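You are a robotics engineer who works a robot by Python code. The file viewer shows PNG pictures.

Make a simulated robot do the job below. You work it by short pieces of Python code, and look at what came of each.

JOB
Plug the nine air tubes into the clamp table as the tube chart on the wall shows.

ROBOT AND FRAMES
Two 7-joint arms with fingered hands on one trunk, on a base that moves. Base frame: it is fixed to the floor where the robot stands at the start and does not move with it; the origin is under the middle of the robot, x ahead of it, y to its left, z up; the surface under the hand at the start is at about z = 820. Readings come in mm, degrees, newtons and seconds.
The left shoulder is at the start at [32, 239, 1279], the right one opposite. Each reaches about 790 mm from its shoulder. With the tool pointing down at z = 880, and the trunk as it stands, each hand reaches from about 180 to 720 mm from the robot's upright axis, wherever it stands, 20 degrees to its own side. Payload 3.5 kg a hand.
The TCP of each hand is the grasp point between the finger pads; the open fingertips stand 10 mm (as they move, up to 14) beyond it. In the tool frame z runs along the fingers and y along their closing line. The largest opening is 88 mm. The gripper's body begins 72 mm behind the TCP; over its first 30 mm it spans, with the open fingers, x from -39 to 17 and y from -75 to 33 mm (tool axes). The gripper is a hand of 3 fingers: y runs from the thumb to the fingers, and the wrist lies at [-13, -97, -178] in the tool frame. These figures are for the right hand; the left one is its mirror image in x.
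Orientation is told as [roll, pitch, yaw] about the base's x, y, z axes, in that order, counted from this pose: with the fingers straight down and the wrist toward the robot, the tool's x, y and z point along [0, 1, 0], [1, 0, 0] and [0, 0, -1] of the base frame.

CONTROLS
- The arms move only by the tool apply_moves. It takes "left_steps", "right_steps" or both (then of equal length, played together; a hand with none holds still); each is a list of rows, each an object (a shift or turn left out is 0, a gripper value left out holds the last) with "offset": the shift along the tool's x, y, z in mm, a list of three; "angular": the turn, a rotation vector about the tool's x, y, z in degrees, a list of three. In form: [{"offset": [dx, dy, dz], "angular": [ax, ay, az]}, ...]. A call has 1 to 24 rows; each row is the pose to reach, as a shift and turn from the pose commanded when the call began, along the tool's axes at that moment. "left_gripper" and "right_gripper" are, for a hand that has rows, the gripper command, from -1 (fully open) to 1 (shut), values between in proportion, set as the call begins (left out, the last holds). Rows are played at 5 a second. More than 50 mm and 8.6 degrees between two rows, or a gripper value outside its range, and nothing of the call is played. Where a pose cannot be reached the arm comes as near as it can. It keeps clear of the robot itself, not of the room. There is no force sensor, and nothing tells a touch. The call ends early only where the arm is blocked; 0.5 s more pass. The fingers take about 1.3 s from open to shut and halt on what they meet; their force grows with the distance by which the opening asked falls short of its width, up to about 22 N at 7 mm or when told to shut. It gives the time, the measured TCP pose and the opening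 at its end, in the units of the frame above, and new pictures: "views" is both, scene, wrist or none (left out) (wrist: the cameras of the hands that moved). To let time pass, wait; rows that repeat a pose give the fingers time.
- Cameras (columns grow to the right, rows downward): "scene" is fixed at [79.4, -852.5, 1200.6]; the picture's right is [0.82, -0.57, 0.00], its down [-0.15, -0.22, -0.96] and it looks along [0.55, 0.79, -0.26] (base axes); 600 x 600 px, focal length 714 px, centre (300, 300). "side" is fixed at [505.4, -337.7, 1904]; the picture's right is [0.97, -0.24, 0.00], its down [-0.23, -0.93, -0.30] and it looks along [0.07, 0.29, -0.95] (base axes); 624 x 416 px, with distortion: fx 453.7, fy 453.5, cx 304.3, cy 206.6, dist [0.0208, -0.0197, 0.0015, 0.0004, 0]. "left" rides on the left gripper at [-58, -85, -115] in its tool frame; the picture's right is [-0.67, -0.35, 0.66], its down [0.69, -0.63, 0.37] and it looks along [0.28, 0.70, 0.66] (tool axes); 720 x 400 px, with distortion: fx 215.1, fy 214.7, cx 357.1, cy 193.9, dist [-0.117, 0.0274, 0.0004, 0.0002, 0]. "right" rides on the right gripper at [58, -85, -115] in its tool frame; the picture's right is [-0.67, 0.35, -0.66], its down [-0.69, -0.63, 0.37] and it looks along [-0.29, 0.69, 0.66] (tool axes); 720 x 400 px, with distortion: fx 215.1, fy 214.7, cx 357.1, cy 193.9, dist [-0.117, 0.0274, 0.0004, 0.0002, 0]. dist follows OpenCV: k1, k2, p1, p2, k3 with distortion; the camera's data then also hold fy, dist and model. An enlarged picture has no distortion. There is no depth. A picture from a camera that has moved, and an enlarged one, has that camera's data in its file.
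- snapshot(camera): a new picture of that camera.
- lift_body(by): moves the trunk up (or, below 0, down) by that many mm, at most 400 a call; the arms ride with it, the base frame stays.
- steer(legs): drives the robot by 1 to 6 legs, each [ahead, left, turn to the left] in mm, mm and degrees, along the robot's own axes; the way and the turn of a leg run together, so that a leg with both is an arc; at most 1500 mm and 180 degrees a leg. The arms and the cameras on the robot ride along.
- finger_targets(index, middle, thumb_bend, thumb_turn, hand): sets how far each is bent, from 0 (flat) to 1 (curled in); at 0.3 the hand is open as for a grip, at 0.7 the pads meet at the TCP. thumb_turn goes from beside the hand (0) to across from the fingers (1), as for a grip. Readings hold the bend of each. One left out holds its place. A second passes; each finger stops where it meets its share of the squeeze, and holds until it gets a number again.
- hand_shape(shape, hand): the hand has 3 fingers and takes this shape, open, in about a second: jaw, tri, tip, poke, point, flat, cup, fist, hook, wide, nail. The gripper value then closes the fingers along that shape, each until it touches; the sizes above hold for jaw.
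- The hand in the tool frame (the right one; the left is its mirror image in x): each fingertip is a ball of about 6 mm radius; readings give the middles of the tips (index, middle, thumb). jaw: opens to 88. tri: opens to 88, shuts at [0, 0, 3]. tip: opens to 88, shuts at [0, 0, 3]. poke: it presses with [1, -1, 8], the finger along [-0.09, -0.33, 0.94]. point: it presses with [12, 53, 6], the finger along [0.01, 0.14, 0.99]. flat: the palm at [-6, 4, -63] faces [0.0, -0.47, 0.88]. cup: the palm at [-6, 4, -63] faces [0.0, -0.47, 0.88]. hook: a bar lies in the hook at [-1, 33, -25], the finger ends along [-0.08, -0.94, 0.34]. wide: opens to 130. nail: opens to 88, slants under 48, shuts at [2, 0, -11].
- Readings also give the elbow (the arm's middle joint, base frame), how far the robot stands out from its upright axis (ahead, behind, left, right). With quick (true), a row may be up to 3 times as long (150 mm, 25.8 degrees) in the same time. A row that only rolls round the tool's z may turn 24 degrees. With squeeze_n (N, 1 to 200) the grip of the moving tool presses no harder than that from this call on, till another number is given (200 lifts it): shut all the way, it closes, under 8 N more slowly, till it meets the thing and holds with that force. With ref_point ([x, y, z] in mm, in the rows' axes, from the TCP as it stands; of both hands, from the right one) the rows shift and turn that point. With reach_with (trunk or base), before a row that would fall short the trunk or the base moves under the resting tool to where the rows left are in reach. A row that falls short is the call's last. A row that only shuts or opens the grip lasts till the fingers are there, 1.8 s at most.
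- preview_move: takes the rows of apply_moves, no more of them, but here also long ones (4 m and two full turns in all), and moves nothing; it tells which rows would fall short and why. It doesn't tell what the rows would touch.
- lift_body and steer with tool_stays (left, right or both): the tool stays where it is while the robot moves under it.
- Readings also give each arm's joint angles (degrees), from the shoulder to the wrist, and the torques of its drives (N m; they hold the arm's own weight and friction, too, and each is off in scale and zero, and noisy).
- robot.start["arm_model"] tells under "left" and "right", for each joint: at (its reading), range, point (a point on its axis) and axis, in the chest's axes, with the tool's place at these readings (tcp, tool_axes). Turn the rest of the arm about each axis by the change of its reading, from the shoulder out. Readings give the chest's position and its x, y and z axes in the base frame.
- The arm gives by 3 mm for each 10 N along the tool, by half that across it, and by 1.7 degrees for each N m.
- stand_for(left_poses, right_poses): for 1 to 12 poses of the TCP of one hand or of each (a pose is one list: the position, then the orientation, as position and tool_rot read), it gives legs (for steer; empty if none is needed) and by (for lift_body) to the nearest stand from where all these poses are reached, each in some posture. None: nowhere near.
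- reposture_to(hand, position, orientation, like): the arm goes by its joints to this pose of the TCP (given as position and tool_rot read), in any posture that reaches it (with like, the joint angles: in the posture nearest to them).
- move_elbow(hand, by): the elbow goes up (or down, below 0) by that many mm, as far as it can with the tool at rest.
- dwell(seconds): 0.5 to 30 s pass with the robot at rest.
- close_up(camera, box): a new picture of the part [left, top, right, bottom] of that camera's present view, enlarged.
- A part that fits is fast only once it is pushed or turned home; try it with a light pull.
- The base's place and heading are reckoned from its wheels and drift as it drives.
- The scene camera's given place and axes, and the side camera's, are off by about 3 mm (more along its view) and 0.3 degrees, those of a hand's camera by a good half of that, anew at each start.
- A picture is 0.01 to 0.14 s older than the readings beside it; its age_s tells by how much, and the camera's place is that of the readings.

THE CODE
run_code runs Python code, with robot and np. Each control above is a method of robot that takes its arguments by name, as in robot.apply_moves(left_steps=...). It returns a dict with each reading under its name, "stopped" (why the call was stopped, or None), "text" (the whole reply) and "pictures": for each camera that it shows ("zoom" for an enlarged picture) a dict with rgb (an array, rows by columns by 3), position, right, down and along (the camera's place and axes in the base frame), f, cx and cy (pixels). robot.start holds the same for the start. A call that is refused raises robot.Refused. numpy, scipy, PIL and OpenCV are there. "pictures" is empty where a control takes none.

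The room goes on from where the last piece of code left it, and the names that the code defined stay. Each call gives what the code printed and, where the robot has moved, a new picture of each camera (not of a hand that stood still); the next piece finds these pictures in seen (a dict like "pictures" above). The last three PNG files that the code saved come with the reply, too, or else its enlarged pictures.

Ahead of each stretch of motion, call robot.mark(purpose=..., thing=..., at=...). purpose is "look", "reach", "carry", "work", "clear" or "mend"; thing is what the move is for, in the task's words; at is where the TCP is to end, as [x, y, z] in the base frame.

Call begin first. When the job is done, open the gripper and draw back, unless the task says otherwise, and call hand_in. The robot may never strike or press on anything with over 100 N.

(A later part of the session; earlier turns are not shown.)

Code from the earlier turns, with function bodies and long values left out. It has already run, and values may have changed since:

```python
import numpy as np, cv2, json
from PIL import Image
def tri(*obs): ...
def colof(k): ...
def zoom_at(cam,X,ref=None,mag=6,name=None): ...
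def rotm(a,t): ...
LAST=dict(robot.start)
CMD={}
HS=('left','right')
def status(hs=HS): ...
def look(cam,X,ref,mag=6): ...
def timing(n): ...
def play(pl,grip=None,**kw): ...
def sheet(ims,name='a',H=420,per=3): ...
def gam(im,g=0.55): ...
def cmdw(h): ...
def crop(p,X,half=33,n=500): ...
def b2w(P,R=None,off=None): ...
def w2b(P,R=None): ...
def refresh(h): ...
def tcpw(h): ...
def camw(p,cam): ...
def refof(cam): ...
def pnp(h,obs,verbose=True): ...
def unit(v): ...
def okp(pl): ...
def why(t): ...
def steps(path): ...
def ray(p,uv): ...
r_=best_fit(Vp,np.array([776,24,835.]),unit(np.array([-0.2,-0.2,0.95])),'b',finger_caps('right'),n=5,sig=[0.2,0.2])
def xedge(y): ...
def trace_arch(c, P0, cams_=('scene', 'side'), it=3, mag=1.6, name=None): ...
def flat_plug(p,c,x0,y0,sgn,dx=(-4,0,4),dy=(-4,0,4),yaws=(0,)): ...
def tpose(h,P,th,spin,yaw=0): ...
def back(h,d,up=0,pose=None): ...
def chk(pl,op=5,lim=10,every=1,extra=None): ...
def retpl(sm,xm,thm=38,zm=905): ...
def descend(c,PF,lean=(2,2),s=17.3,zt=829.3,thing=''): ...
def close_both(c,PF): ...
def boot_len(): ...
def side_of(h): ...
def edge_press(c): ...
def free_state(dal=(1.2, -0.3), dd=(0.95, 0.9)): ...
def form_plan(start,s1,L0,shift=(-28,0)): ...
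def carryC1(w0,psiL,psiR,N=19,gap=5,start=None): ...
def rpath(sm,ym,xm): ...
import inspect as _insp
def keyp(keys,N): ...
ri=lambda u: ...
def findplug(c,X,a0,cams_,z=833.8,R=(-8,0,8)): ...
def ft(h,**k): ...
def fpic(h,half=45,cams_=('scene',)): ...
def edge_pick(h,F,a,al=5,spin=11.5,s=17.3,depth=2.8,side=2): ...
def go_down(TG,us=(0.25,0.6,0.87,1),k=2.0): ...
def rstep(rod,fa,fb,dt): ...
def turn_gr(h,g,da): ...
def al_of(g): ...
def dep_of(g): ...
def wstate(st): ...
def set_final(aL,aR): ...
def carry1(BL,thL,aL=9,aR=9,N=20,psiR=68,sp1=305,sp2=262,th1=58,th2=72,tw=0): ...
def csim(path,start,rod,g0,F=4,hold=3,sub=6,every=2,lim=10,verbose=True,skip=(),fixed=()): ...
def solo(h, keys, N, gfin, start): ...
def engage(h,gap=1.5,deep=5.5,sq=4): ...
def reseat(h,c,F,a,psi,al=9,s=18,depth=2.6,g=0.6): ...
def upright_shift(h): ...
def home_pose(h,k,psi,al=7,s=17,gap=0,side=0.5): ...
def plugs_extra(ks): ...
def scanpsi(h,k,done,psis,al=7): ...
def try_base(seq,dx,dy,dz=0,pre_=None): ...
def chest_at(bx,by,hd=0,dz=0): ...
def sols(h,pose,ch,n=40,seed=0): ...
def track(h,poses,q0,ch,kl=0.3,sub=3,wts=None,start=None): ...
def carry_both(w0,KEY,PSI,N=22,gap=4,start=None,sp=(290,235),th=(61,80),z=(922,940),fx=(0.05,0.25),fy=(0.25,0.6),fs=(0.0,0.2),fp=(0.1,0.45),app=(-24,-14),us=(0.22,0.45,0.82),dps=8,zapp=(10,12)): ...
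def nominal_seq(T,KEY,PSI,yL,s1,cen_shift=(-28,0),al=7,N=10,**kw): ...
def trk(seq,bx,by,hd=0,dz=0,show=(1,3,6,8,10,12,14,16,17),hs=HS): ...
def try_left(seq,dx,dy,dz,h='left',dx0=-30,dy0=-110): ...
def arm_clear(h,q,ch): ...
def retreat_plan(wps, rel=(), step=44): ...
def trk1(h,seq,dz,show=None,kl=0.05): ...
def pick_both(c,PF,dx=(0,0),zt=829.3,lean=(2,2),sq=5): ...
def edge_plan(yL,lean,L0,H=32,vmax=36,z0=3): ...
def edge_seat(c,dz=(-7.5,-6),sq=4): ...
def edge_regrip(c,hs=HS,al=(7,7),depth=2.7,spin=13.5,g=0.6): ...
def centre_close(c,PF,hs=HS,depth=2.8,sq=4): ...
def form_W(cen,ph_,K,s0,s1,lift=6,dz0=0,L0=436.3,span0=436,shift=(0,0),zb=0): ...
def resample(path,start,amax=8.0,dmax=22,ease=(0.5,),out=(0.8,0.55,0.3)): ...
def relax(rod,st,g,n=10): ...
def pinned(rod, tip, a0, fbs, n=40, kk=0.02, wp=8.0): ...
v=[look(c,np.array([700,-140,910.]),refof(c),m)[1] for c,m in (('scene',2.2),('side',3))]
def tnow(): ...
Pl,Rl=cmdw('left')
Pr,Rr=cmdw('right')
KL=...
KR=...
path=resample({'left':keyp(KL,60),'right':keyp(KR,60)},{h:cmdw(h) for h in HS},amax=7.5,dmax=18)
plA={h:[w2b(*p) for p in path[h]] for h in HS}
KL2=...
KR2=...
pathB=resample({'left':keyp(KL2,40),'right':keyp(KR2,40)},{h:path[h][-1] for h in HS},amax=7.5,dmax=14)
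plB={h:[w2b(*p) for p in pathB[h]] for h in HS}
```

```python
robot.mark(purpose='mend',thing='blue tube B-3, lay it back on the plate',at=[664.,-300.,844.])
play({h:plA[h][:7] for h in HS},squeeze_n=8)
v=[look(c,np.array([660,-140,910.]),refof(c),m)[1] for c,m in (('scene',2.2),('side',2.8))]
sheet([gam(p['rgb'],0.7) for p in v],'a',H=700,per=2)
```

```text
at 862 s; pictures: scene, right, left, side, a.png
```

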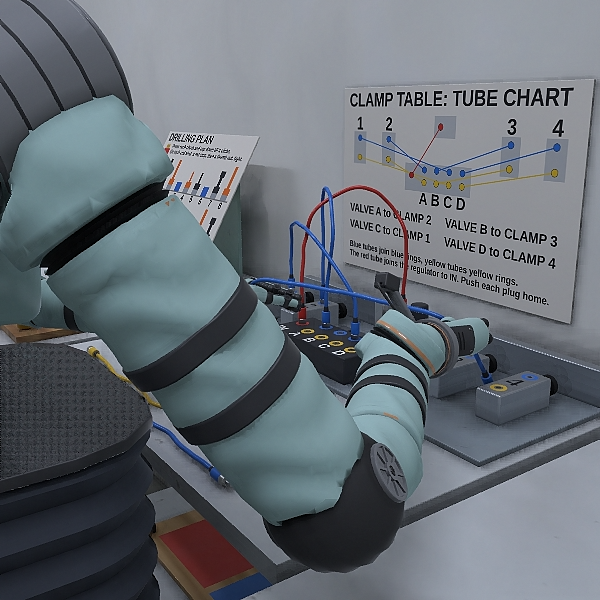

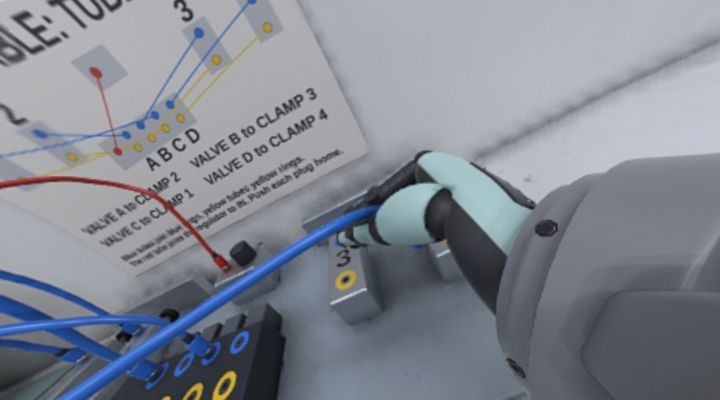

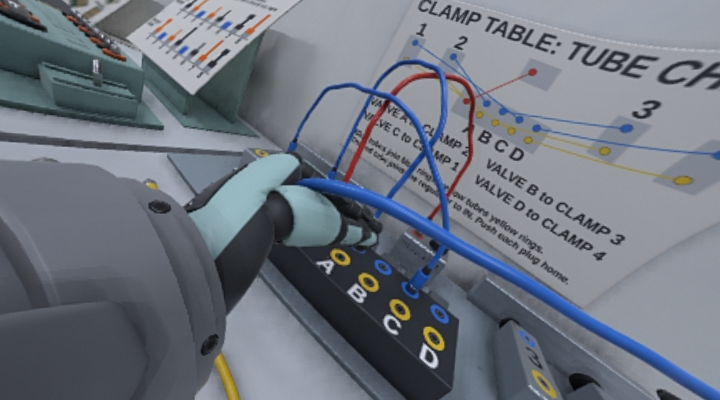

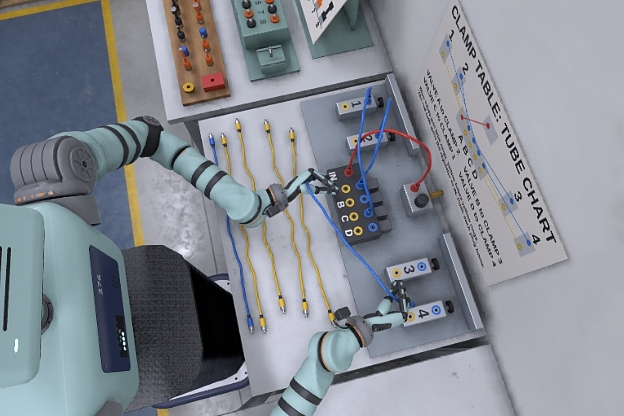

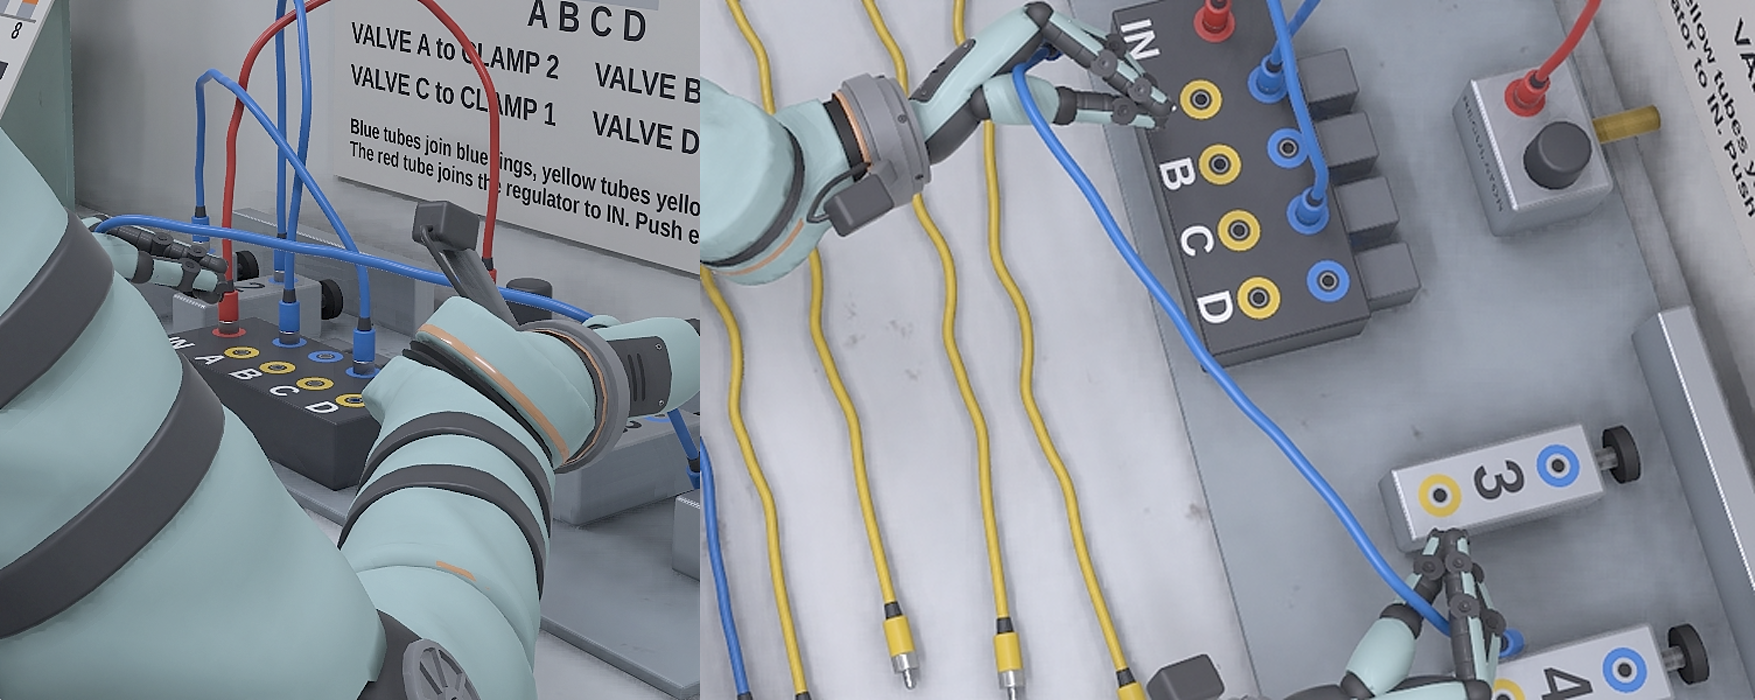

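```python
import time
for nm,pl_ in (('plA',plA),('plB',plB)):
    for h in HS:
        print(nm,h,[tuple(b2w(*p)[0].round().astype(int)) for p in pl_[h]])
sc=robot.snapshot(camera='scene')['pictures']['scene'];sd=robot.snapshot(camera='side')['pictures']['side']
Image.fromarray(sc['rgb']).resize((900,900)).save('a.png');Image.fromarray(sd['rgb']).resize((1248,832)).save('b.png')
```

```text
plA left [(np.int64(725), np.int64(-38), np.int64(901)), (np.int64(718), np.int64(-38), np.int64(916)), (np.int64(701), np.int64(-37), np.int64(921)), (np.int64(684), np.int64(-37), np.int64(924)), (np.int64(672), np.int64(-34), np.int64(924)), (np.int64(663), np.int64(-28), np.int64(925)), (np.int64(654), np.int64(-19), np.int64(925)), (np.int64(647), np.int64(-9), np.int64(925)), (np.int64(642), np.int64(1), np.int64(925)), (np.int64(639), np.int64(8), np.int64(925)), (np.int64(636), np.int64(15), np.int64(925)), (np.int64(633), np.int64(21), np.int64(924)), (np.int64(631), np.int64(27), np.int64(923)), (np.int64(630), np.int64(33), np.int64(922)), (np.int64(630), np.int64(38), np.int64(921)), (np.int64(630), np.int64(43), np.int64(918)), (np.int64(630), np.int64(48), np.int64(914)), (np.int64(631), np.int64(52), np.int64(910)), (np.int64(632), np.int64(54), np.int64(907)), (np.int64(632), np.int64(55), np.int64(905))]
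plA right [(np.int64(807), np.int64(-226), np.int64(905)), (np.int64(801), np.int64(-228), np.int64(919)), (np.int64(786), np.int64(-233), np.int64(924)), (np.int64(770), np.int64(-237), np.int64(926)), (np.int64(755), np.int64(-243), np.int64(926)), (np.int64(741), np.int64(-249), np.int64(926)), (np.int64(729), np.int64(-256), np.int64(926)), (np.int64(717), np.int64(-262), np.int64(926)), (np.int64(705), np.int64(-268), np.int64(925)), (np.int64(695), np.int64(-272), np.int64(925)), (np.int64(686), np.int64(-275), np.int64(924)), (np.int64(677), np.int64(-278), np.int64(923)), (np.int64(669), np.int64(-281), np.int64(922)), (np.int64(662), np.int64(-284), np.int64(921)), (np.int64(657), np.int64(-287), np.int64(919)), (np.int64(652), np.int64(-289), np.int64(916)), (np.int64(648), np.int64(-292), np.int64(912)), (np.int64(646), np.int64(-293), np.int64(909)), (np.int64(645), np.int64(-294), np.int64(906)), (np.int64(645), np.int64(-295), np.int64(905))]
plB left [(np.int64(633), np.int64(58), np.int64(903)), (np.int64(637), np.int64(64), np.int64(897)), (np.int64(640), np.int64(69), np.int64(891)), (np.int64(644), np.int64(74), np.int64(884)), (np.int64(648), np.int64(78), np.int64(877)), (np.int64(652), np.int64(81), np.int64(868)), (np.int64(656), np.int64(83), np.int64(860)), (np.int64(660), np.int64(85), np.int64(853)), (np.int64(662), np.int64(86), np.int64(847)), (np.int64(664), np.int64(86), np.int64(844))]
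plB right [(np.int64(645), np.int64(-296), np.int64(903)), (np.int64(646), np.int64(-298), np.int64(897)), (np.int64(646), np.int64(-299), np.int64(891)), (np.int64(648), np.int64(-300), np.int64(884)), (np.int64(649), np.int64(-300), np.int64(877)), (np.int64(653), np.int64(-300), np.int64(868)), (np.int64(656), np.int64(-300), np.int64(860)), (np.int64(659), np.int64(-300), np.int64(853)), (np.int64(662), np.int64(-300), np.int64(847)), (np.int64(664), np.int64(-300), np.int64(844))]
at 865 s; pictures: a.png, b.png
```

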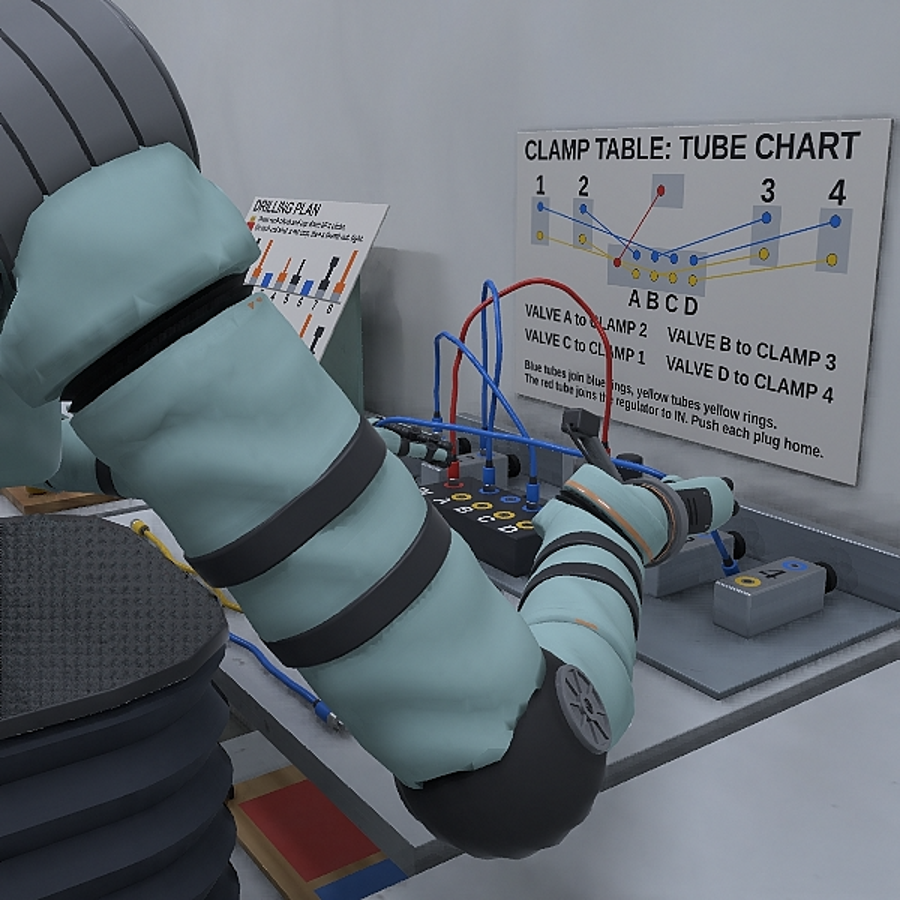

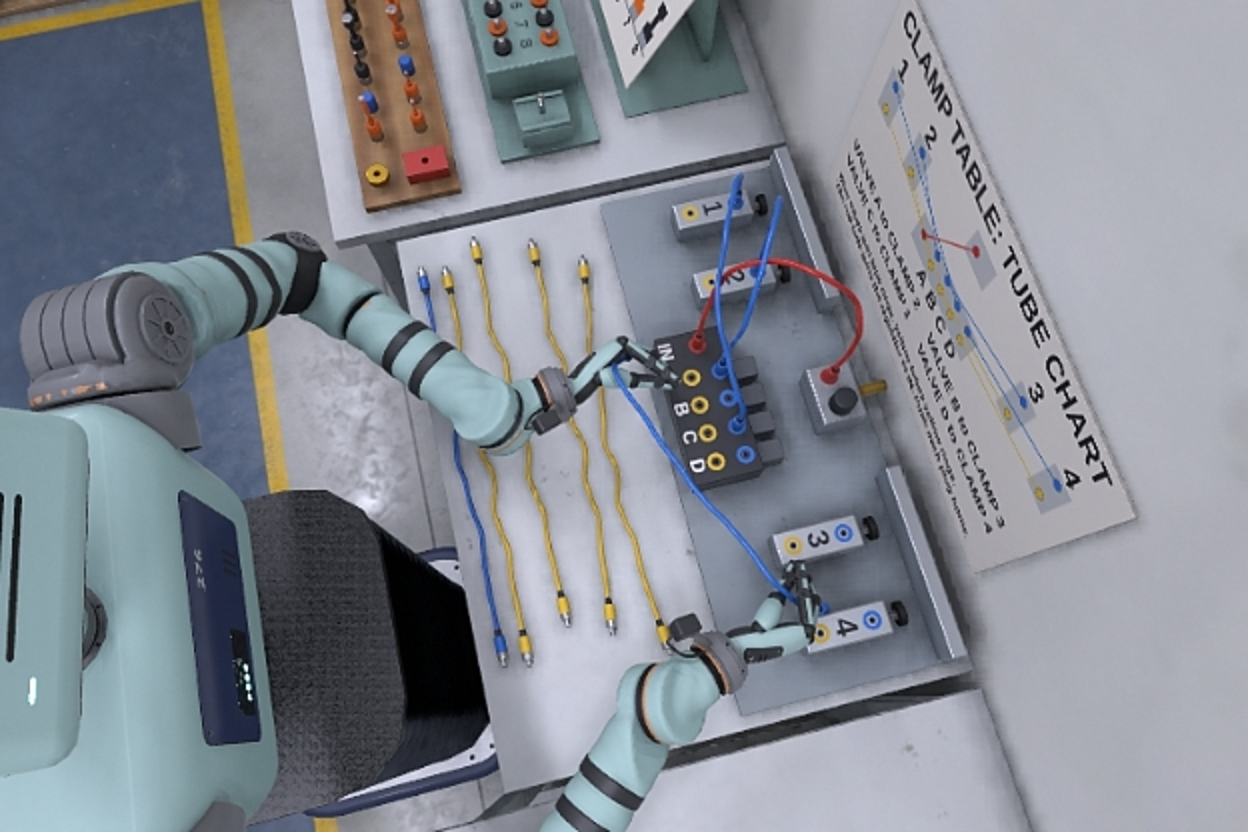

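```python
print(LAST['time_s'],[cmdw(h)[0] for h in HS])
ims=[]
for X in ([750,-280,890],[640,-10,900]):
    for cam in ('scene','side'):
        p=look(cam,np.array(X,float),refof(cam),4)[1];ims.append(crop(p,np.array(X,float),80,600)['rgb'])
sheet(ims,'a',H=600,per=2)
ims=[gam(robot.snapshot(camera=h)['pictures'][h]['rgb'],0.7) for h in HS]
sheet(ims,'b',H=500,per=1)
```

```text
861.0 [array([654.32, -19.02, 924.82]), array([ 728.65, -255.7 ,  926.  ])]
at 871 s; pictures: a.png, b.png
```

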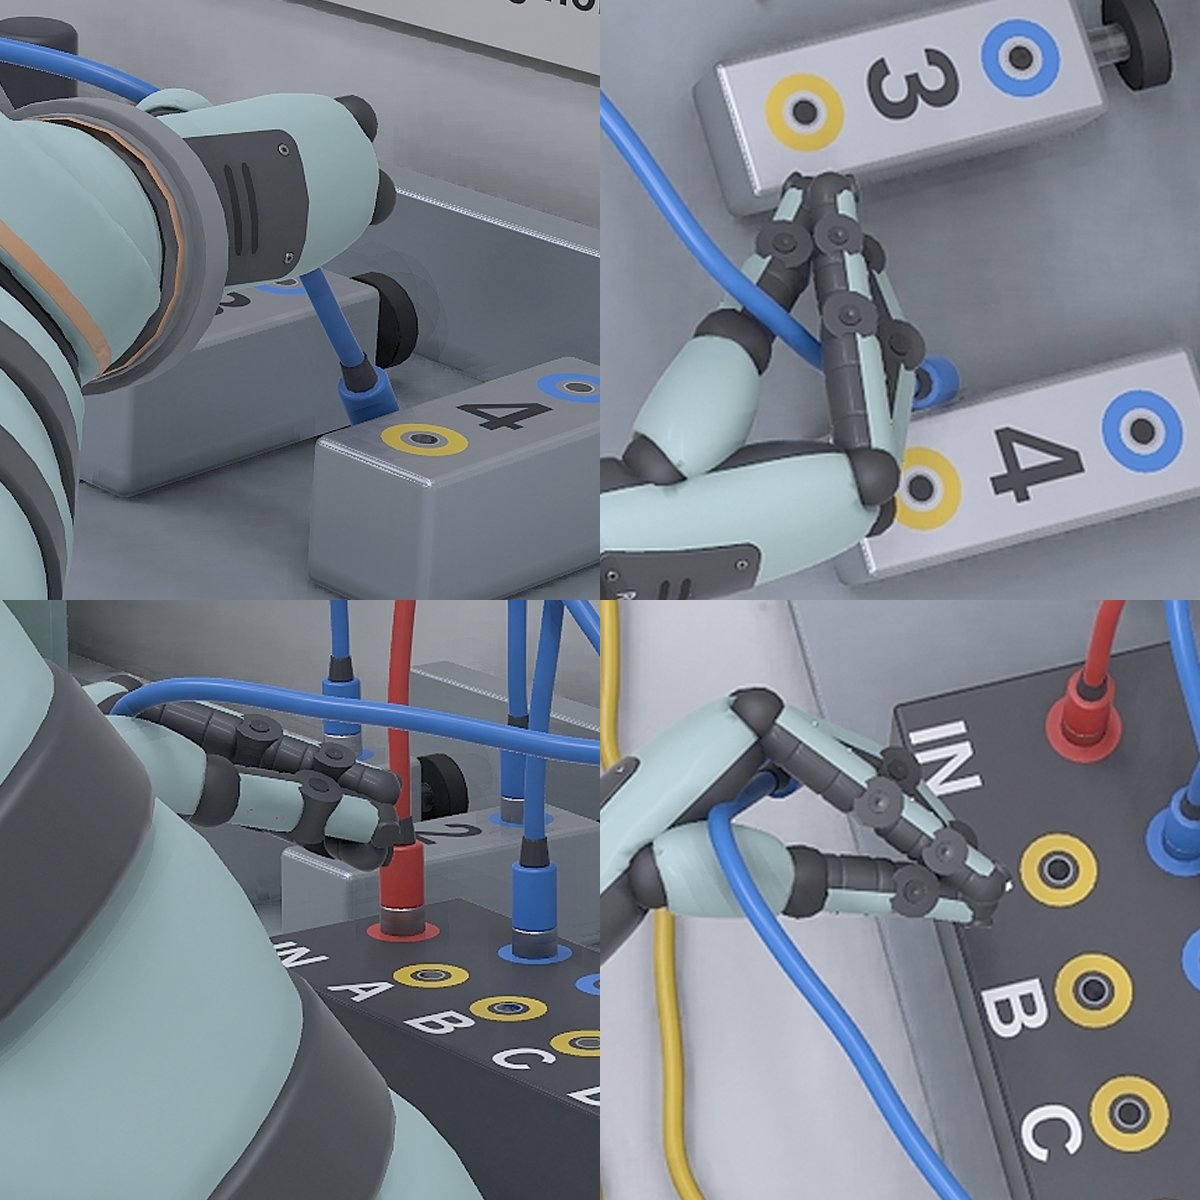

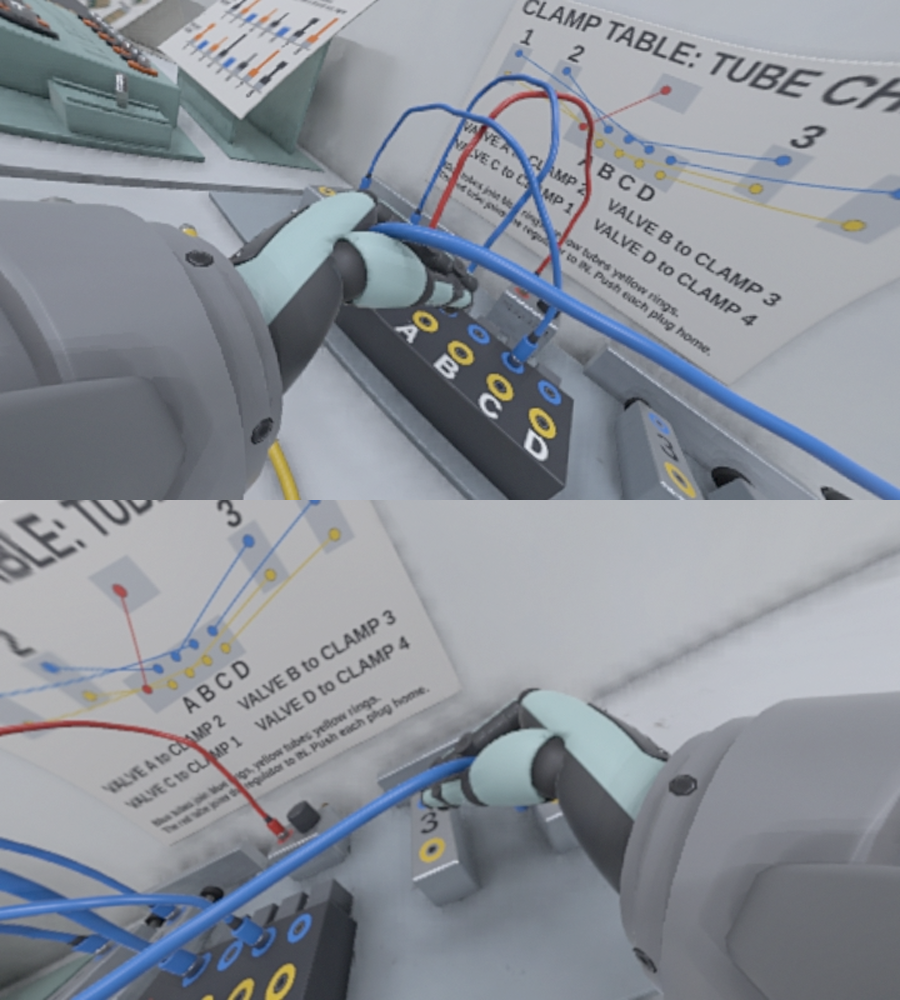

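```python
robot.mark(purpose='mend',thing='lay the blue tube for B-3 back down',at=[float(v) for v in plB['right'][-1][0]])
r=play({h:plA[h][7:] for h in HS})
print(LAST['time_s'],[LAST[h+'_opening'] for h in HS])
```

```text
874.7 [0.0, 0.2]
at 875 s; pictures: scene, right, left, side
```

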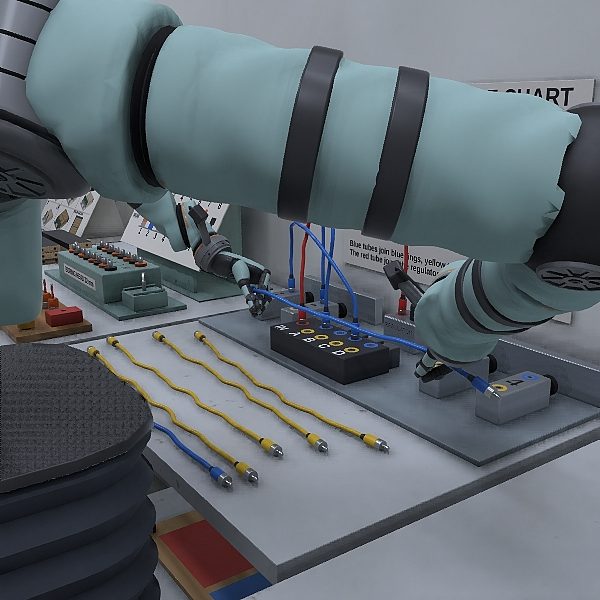

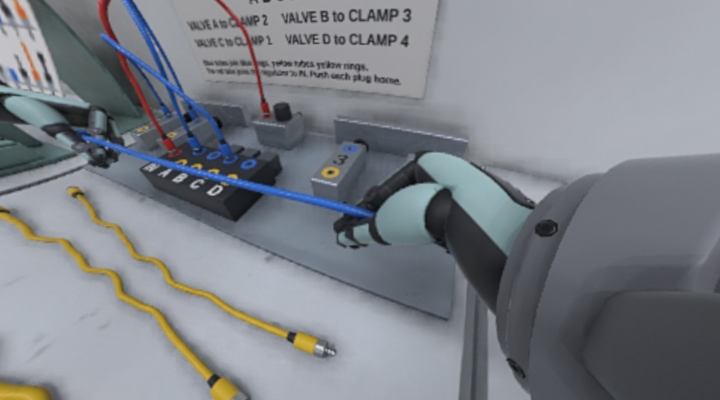

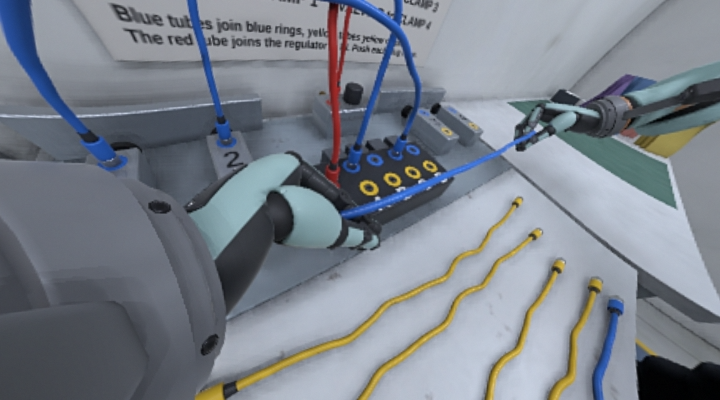

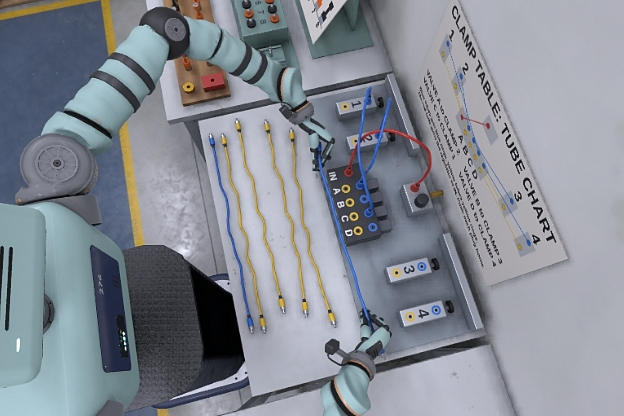

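```python
ims=[]
for X in ([640,-370,900],[630,100,900]):
    for cam in ('scene','side'):
        p=look(cam,np.array(X,float),refof(cam),4)[1];ims.append(crop(p,np.array(X,float),80,600)['rgb'])
sheet(ims,'a',H=600,per=2)
print([cmdw(h)[0] for h in HS])
for h in HS: print([ (b2w(*p)[1][:,2].round(2)) for p in (plB[h][0],plB[h][-1])])
```

```text
[array([632.,  55., 905.]), array([ 645., -295.,  905.])]
[array([-0.32, -0.73, -0.6 ]), array([-0.  , -0.03, -1.  ])]
[array([-0.04,  0.67, -0.74]), array([-0.  ,  0.03, -1.  ])]
at 876 s; pictures: a.png
```

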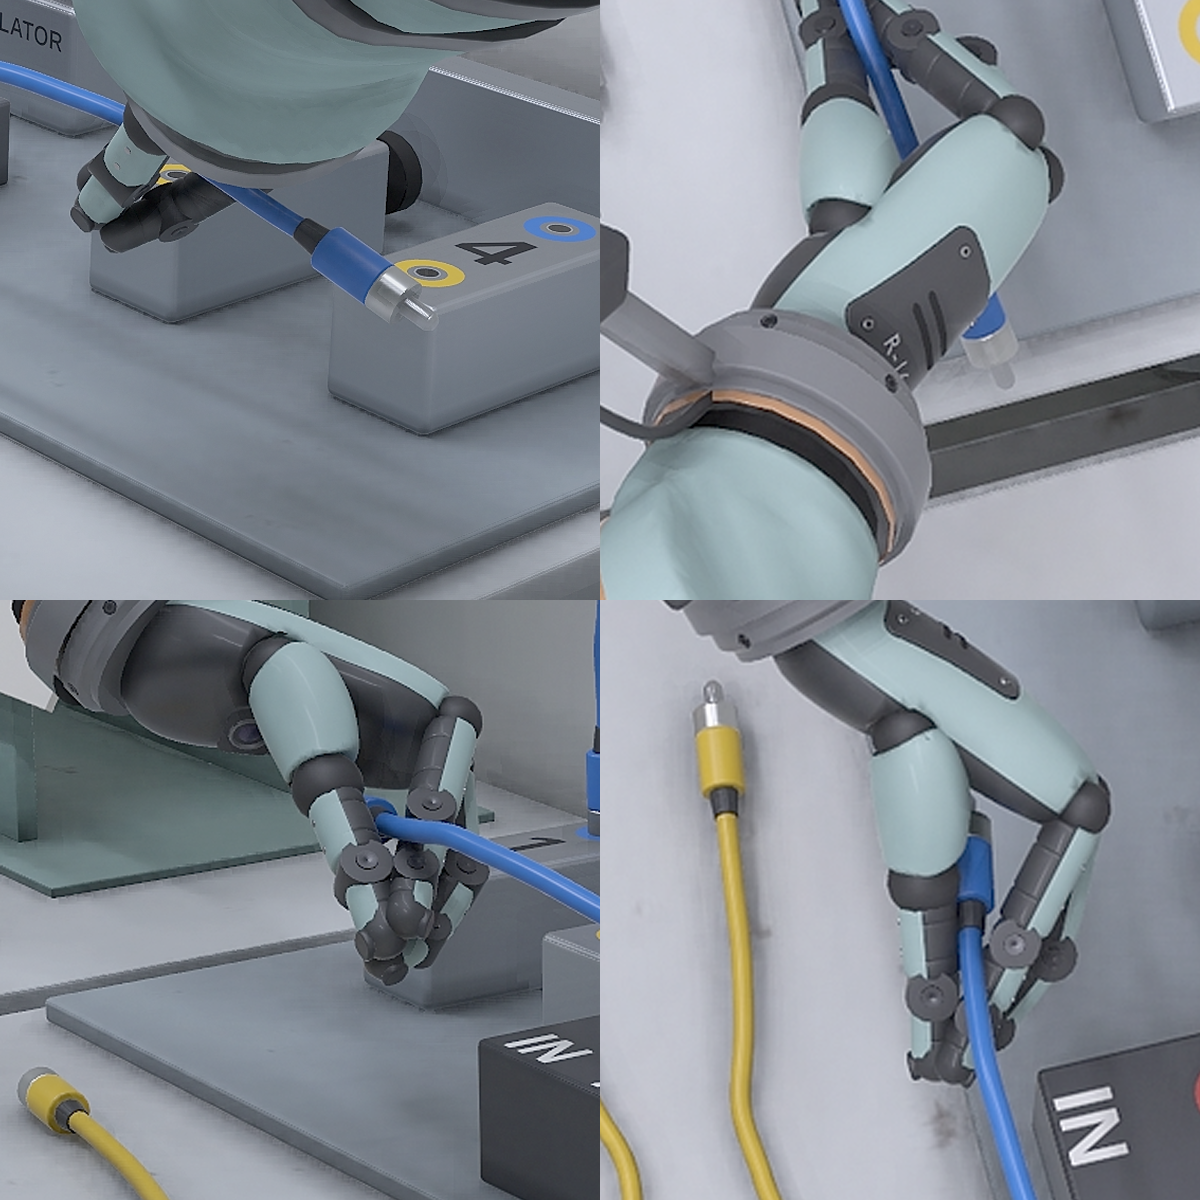

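```python
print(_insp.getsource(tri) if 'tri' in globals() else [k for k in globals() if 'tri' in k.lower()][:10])
def tri2(X,uvs,half=80,n=600,cams_=('scene','side')):
    A=np.zeros((3,3));b=np.zeros(3)
    for cam,uv in zip(cams_,uvs):
        q=crop(look(cam,np.array(X,float),refof(cam),4)[1],np.array(X,float),half,n);o,d=ray(q,np.array(uv,float));d=unit(d);M=np.eye(3)-np.outer(d,d);A+=M;b+=M@o
    return np.linalg.solve(A,b)
print('right F',tri2([640,-370,900],[(400,303),(995-600,362)]))
print('left boot',tri2([630,100,900],[(385,824-600),(970-600,928-600)]))
for h in HS: print(h,tcpw(h)[0],tcpw(h)[1].round(2))
```

```text
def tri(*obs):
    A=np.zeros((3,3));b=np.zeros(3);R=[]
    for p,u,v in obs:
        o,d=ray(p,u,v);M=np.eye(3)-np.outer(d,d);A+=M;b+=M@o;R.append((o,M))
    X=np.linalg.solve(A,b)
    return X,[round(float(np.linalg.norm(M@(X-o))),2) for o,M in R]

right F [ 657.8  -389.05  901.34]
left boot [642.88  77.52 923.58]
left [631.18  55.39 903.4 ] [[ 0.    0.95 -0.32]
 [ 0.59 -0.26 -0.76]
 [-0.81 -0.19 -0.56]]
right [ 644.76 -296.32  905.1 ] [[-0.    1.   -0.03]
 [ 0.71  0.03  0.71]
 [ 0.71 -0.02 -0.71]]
at 876 s; pictures: 5993_zoom.png, 5994_zoom.png, 5995_zoom.png
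```

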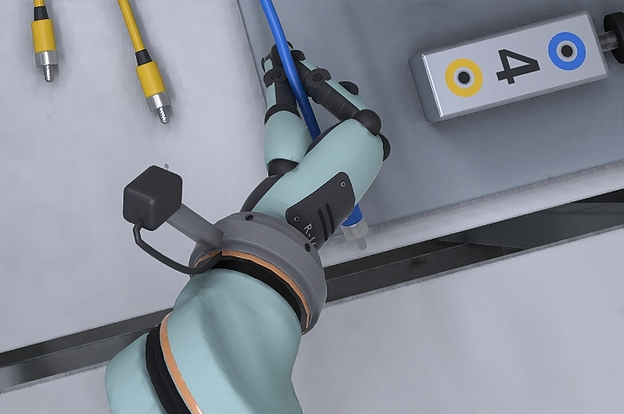

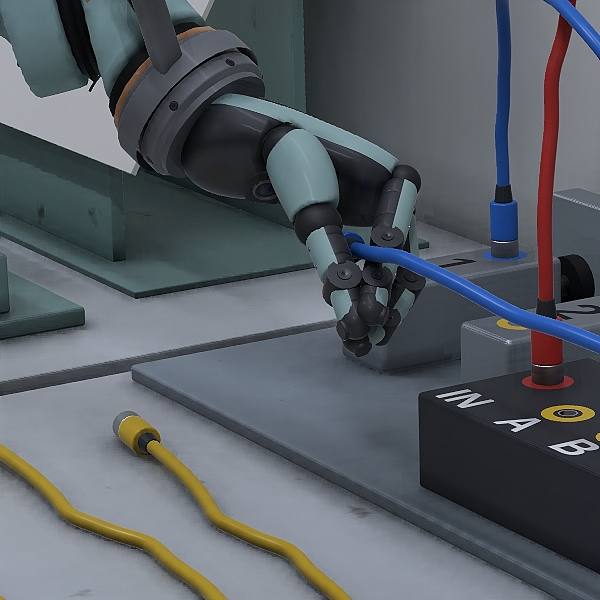

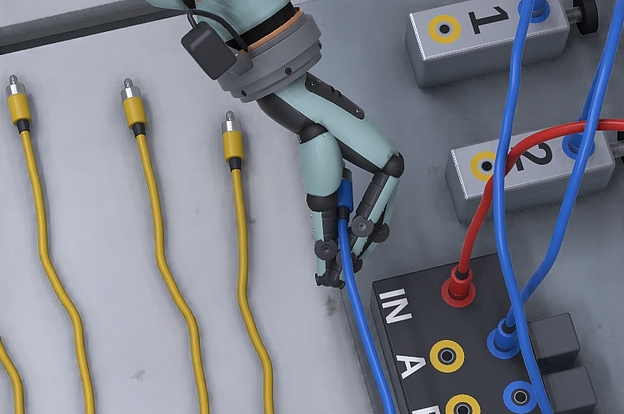

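```python
print([round(xedge(y),1) for y in (130,-340)])
fin={'left':np.array([649,111,839.5]),'right':np.array([651,-273,839.5])}
plC={};us=timing(10)
for h in HS:
    W_=[b2w(*p) for p in plB[h]];P0=cmdw(h)[0];Pe=W_[-1][0];rows=[]
    for (P,R),u in zip(W_,us):
        k=(P0[2]-P[2])/(P0[2]-Pe[2])
        rows.append(w2b(np.array([P0[0]+(fin[h][0]-P0[0])*u,P[1]+(fin[h][1]-Pe[1])*u,P0[2]+(fin[h][2]-P0[2])*k]),R))
    plC[h]=rows
print(why(okp(plC)[1]),steps({h:[CMD[h]]+plC[h] for h in HS}));chk(plC,op=0,lim=8)
V={h:[b2w(*p)[0]-28*b2w(*p)[1][:,2] for p in [CMD[h]]+plC[h]] for h in HS}
print([round(float(np.linalg.norm(a-b))) for a,b in zip(V['left'],V['right'])]);print(np.array(V['left']).round(),np.array(V['right']).round())
```

```text
[643.1, 641.3]
ok {'left': (np.float64(10.9), np.float64(7.0)), 'right': (np.float64(9.5), np.float64(5.3))}
  left [(8, (2.5, 'middle', 'plate')), (9, (-0.2, 'middle', 'plate'))]
  right [(8, (2.7, 'middle', 'plate')), (9, (-0.2, 'middle', 'plate'))]
[391, 393, 397, 399, 399, 397, 395, 392, 389, 387, 386]
[[641.  76. 921.]
 [642.  80. 919.]
 [644.  87. 916.]
 [645.  93. 911.]
 [647.  98. 906.]
 [647. 101. 899.]
 [648. 105. 892.]
 [648. 107. 884.]
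 [649. 110. 877.]
 [649. 111. 871.]
 [649. 112. 867.]] [[ 646. -315.  925.]
 [ 646. -313.  923.]
 [ 647. -310.  919.]
 [ 648. -306.  914.]
 [ 649. -301.  907.]
 [ 650. -296.  901.]
 [ 650. -290.  892.]
 [ 651. -285.  884.]
 [ 651. -280.  877.]
 [ 651. -276.  871.]
 [ 651. -274.  867.]]
at 876 s; pictures: scene, side
```

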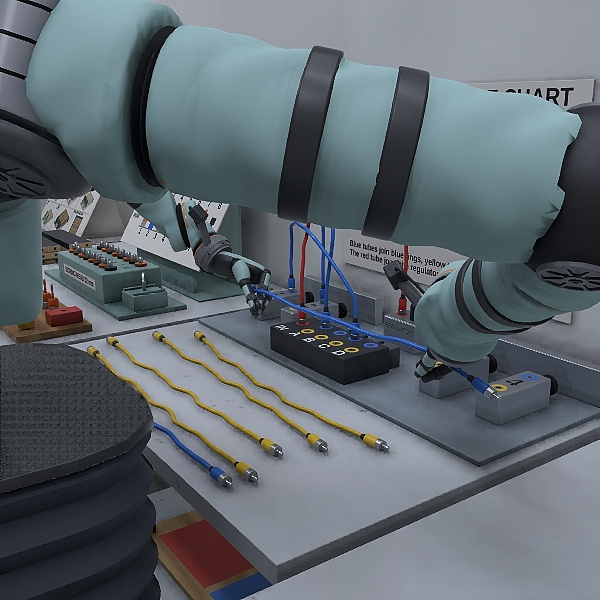

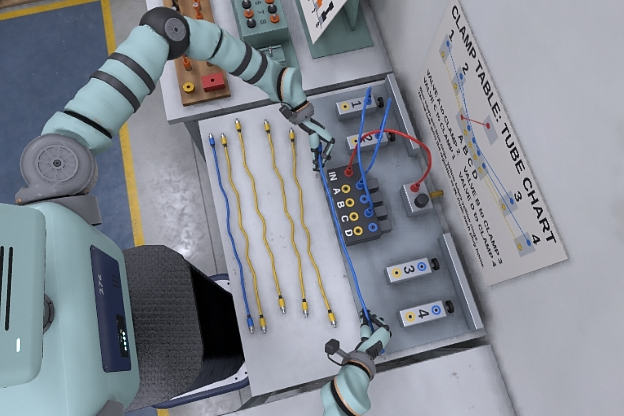

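```python
fin={'left':np.array([649,111,841.]),'right':np.array([651,-274,841.])}
for h in HS:
    W_=[b2w(*p) for p in plB[h]];P0,R0_=cmdw(h);V0=P0-28*R0_[:,2];V1=fin[h]-28*W_[-1][1][:,2]
    plC[h]=[w2b(V0+(V1-V0)*u+28*R[:,2],R) for (P,R),u in zip(W_,us)]
ok,t=okp(plC);print(why(t),steps({h:[CMD[h]]+plC[h] for h in HS}));chk(plC,op=0,lim=8)
if ok:
    robot.mark(purpose='mend',thing='lay the blue tube for B-3 back down',at=[float(v) for v in fin['right']])
    play(plC);print(LAST['time_s'])
```

```text
ok {'left': (np.float64(10.5), np.float64(7.0)), 'right': (np.float64(8.5), np.float64(5.3))}
  left [(7, (7.0, 'middle', 'plate')), (8, (3.2, 'middle', 'plate')), (9, (1.3, 'middle', 'plate'))]
  right [(7, (7.9, 'middle', 'plate')), (8, (3.6, 'middle', 'plate')), (9, (1.3, 'middle', 'plate'))]
878.6
at 879 s; pictures: scene, right, left, side
```

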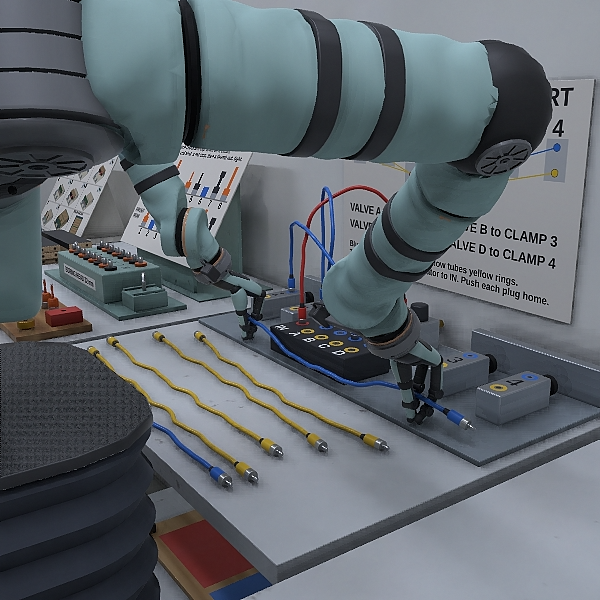

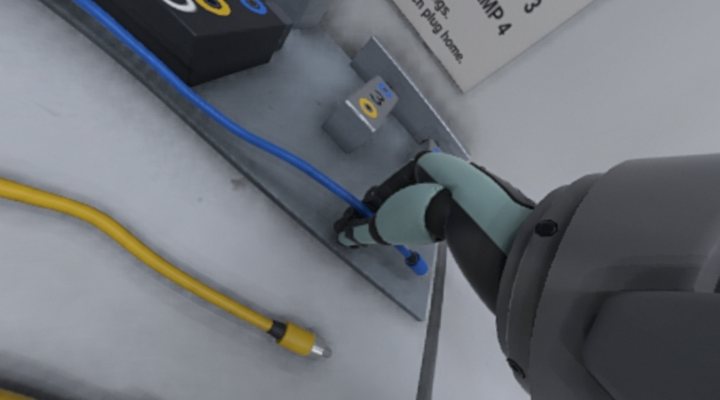

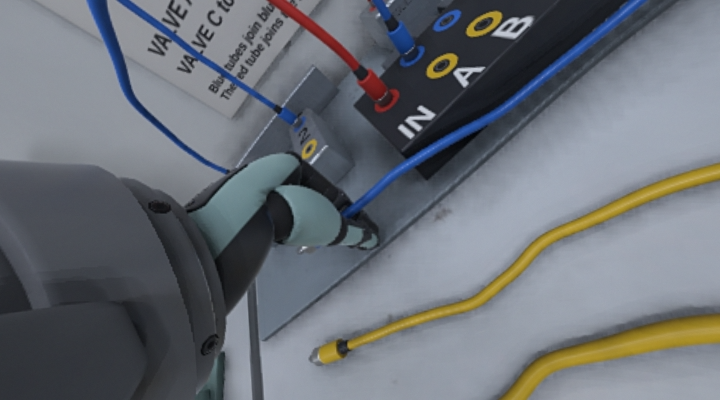

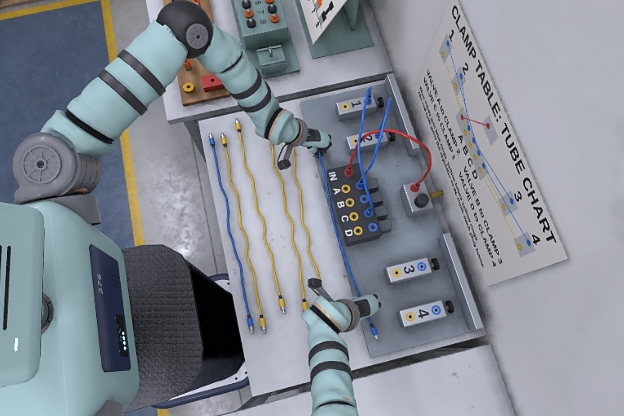

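```python
play({h:[w2b(cmdw(h)[0]+[d,0,0],cmdw(h)[1]) for d in (2,3,3)] for h in HS},grip={h:0.68 for h in HS})
print(LAST['time_s'],[LAST[h+'_opening'] for h in HS])
ims=[]
for X in ([650,-320,840],[650,125,840]):
    for cam in ('scene','side'):
        p=look(cam,np.array(X,float),refof(cam),5)[1];ims.append(crop(p,np.array(X,float),60,600)['rgb'])
sheet(ims,'a',H=600,per=2)
```

```text
879.7 [13.6, 11.7]
at 880 s; pictures: scene, right, left, side, a.png
```

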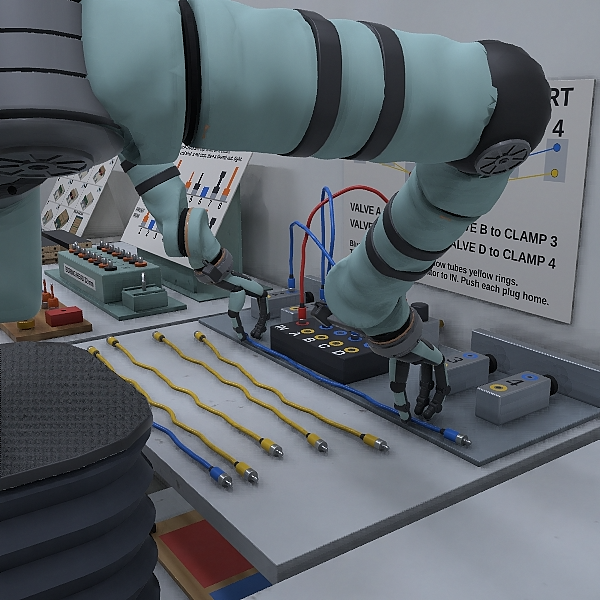

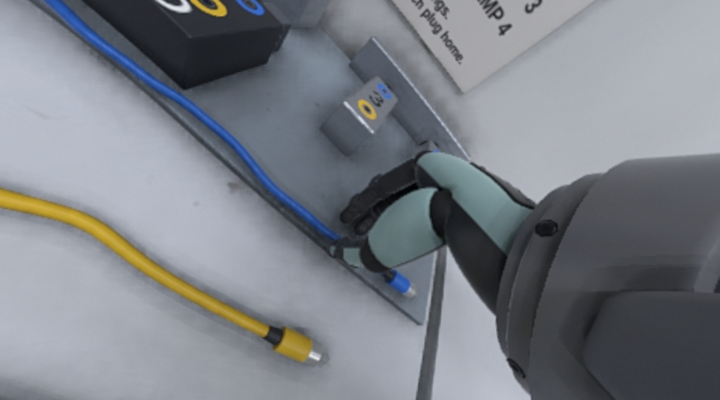

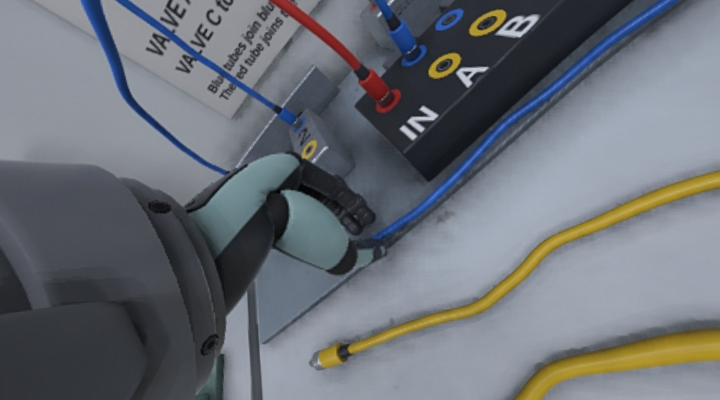

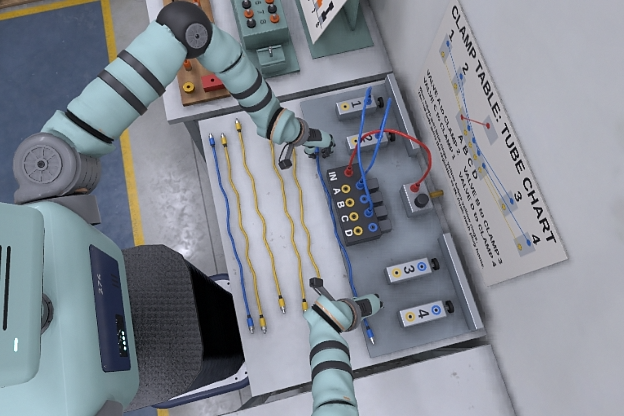

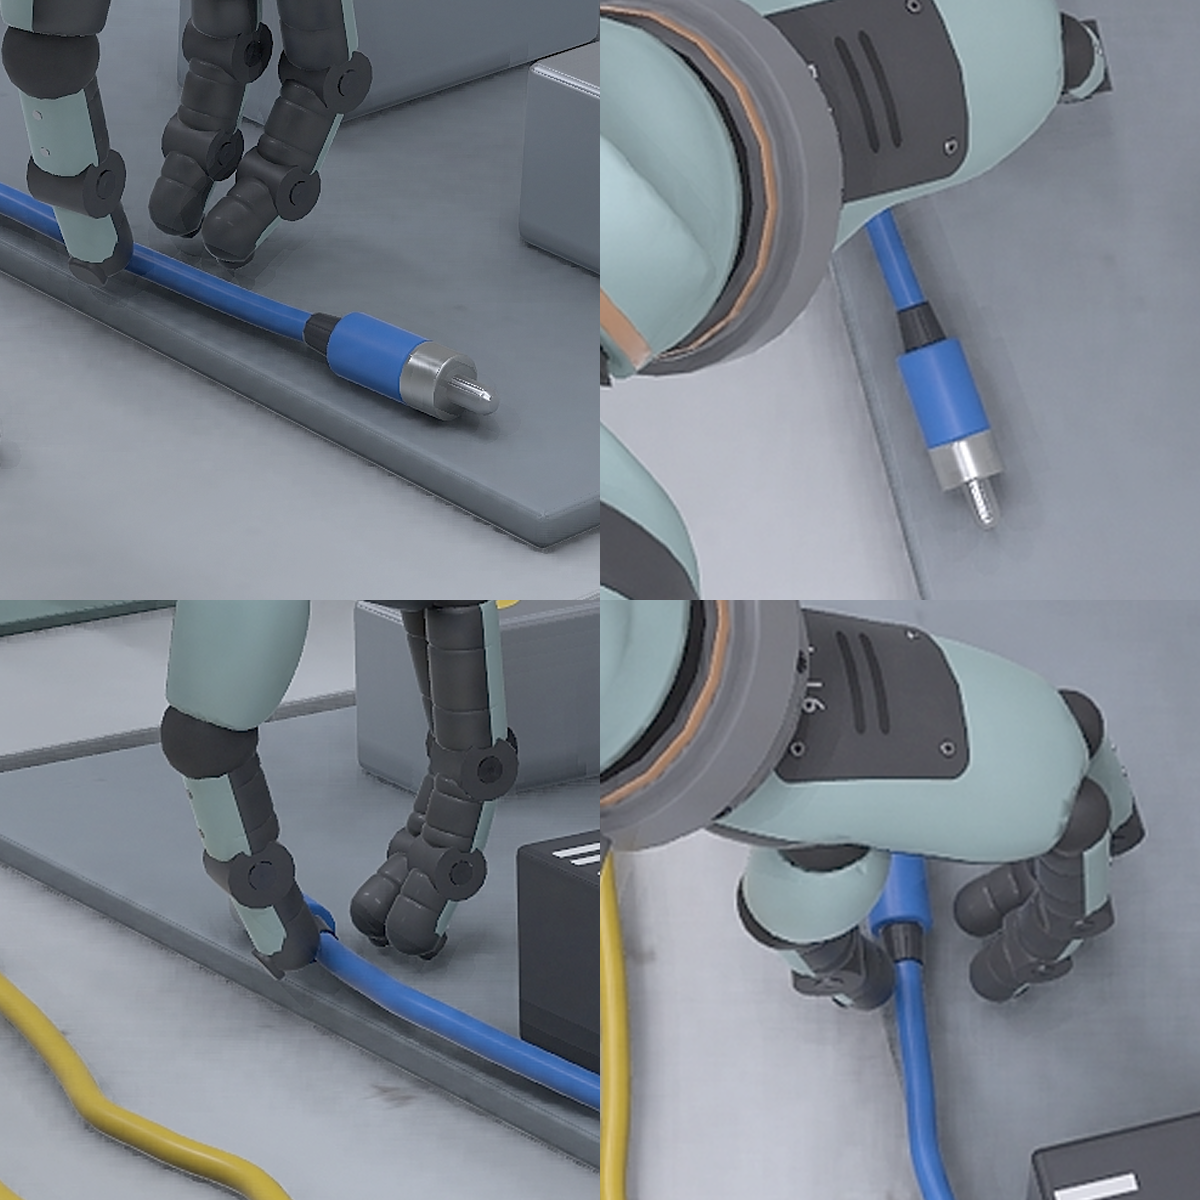

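```python
c='b' if 'b' in str(colof('Bb')) and len(str(colof('Bb')))==1 else colof('Bb');print(c)
Fr,ar,im1=findplug(c,np.array([653,-338,833.8]),np.array([0,1.,0]),('scene','side'),R=(-3,0,3))
Fl,al_,im2=findplug(c,np.array([647,135,833.8]),np.array([0,-1.,0]),('scene','side'),R=(-3,0,3))
sheet(im1+im2,'a',H=420,per=2)
print([LAST[h+'_opening'] for h in HS],[tcpw(h)[0] for h in HS])
```

```text
b
[ 655.14 -355.51  834.25] [-0.07  1.   -0.02] 60.113556151206936 85
[652.92 147.34 834.26] [-0.14 -0.99 -0.02] 25.287731148263997 35
[13.6, 11.7] [array([651.95, 112.27, 840.6 ]), array([ 653.18, -274.83,  840.2 ])]
at 880 s; pictures: a.png
```

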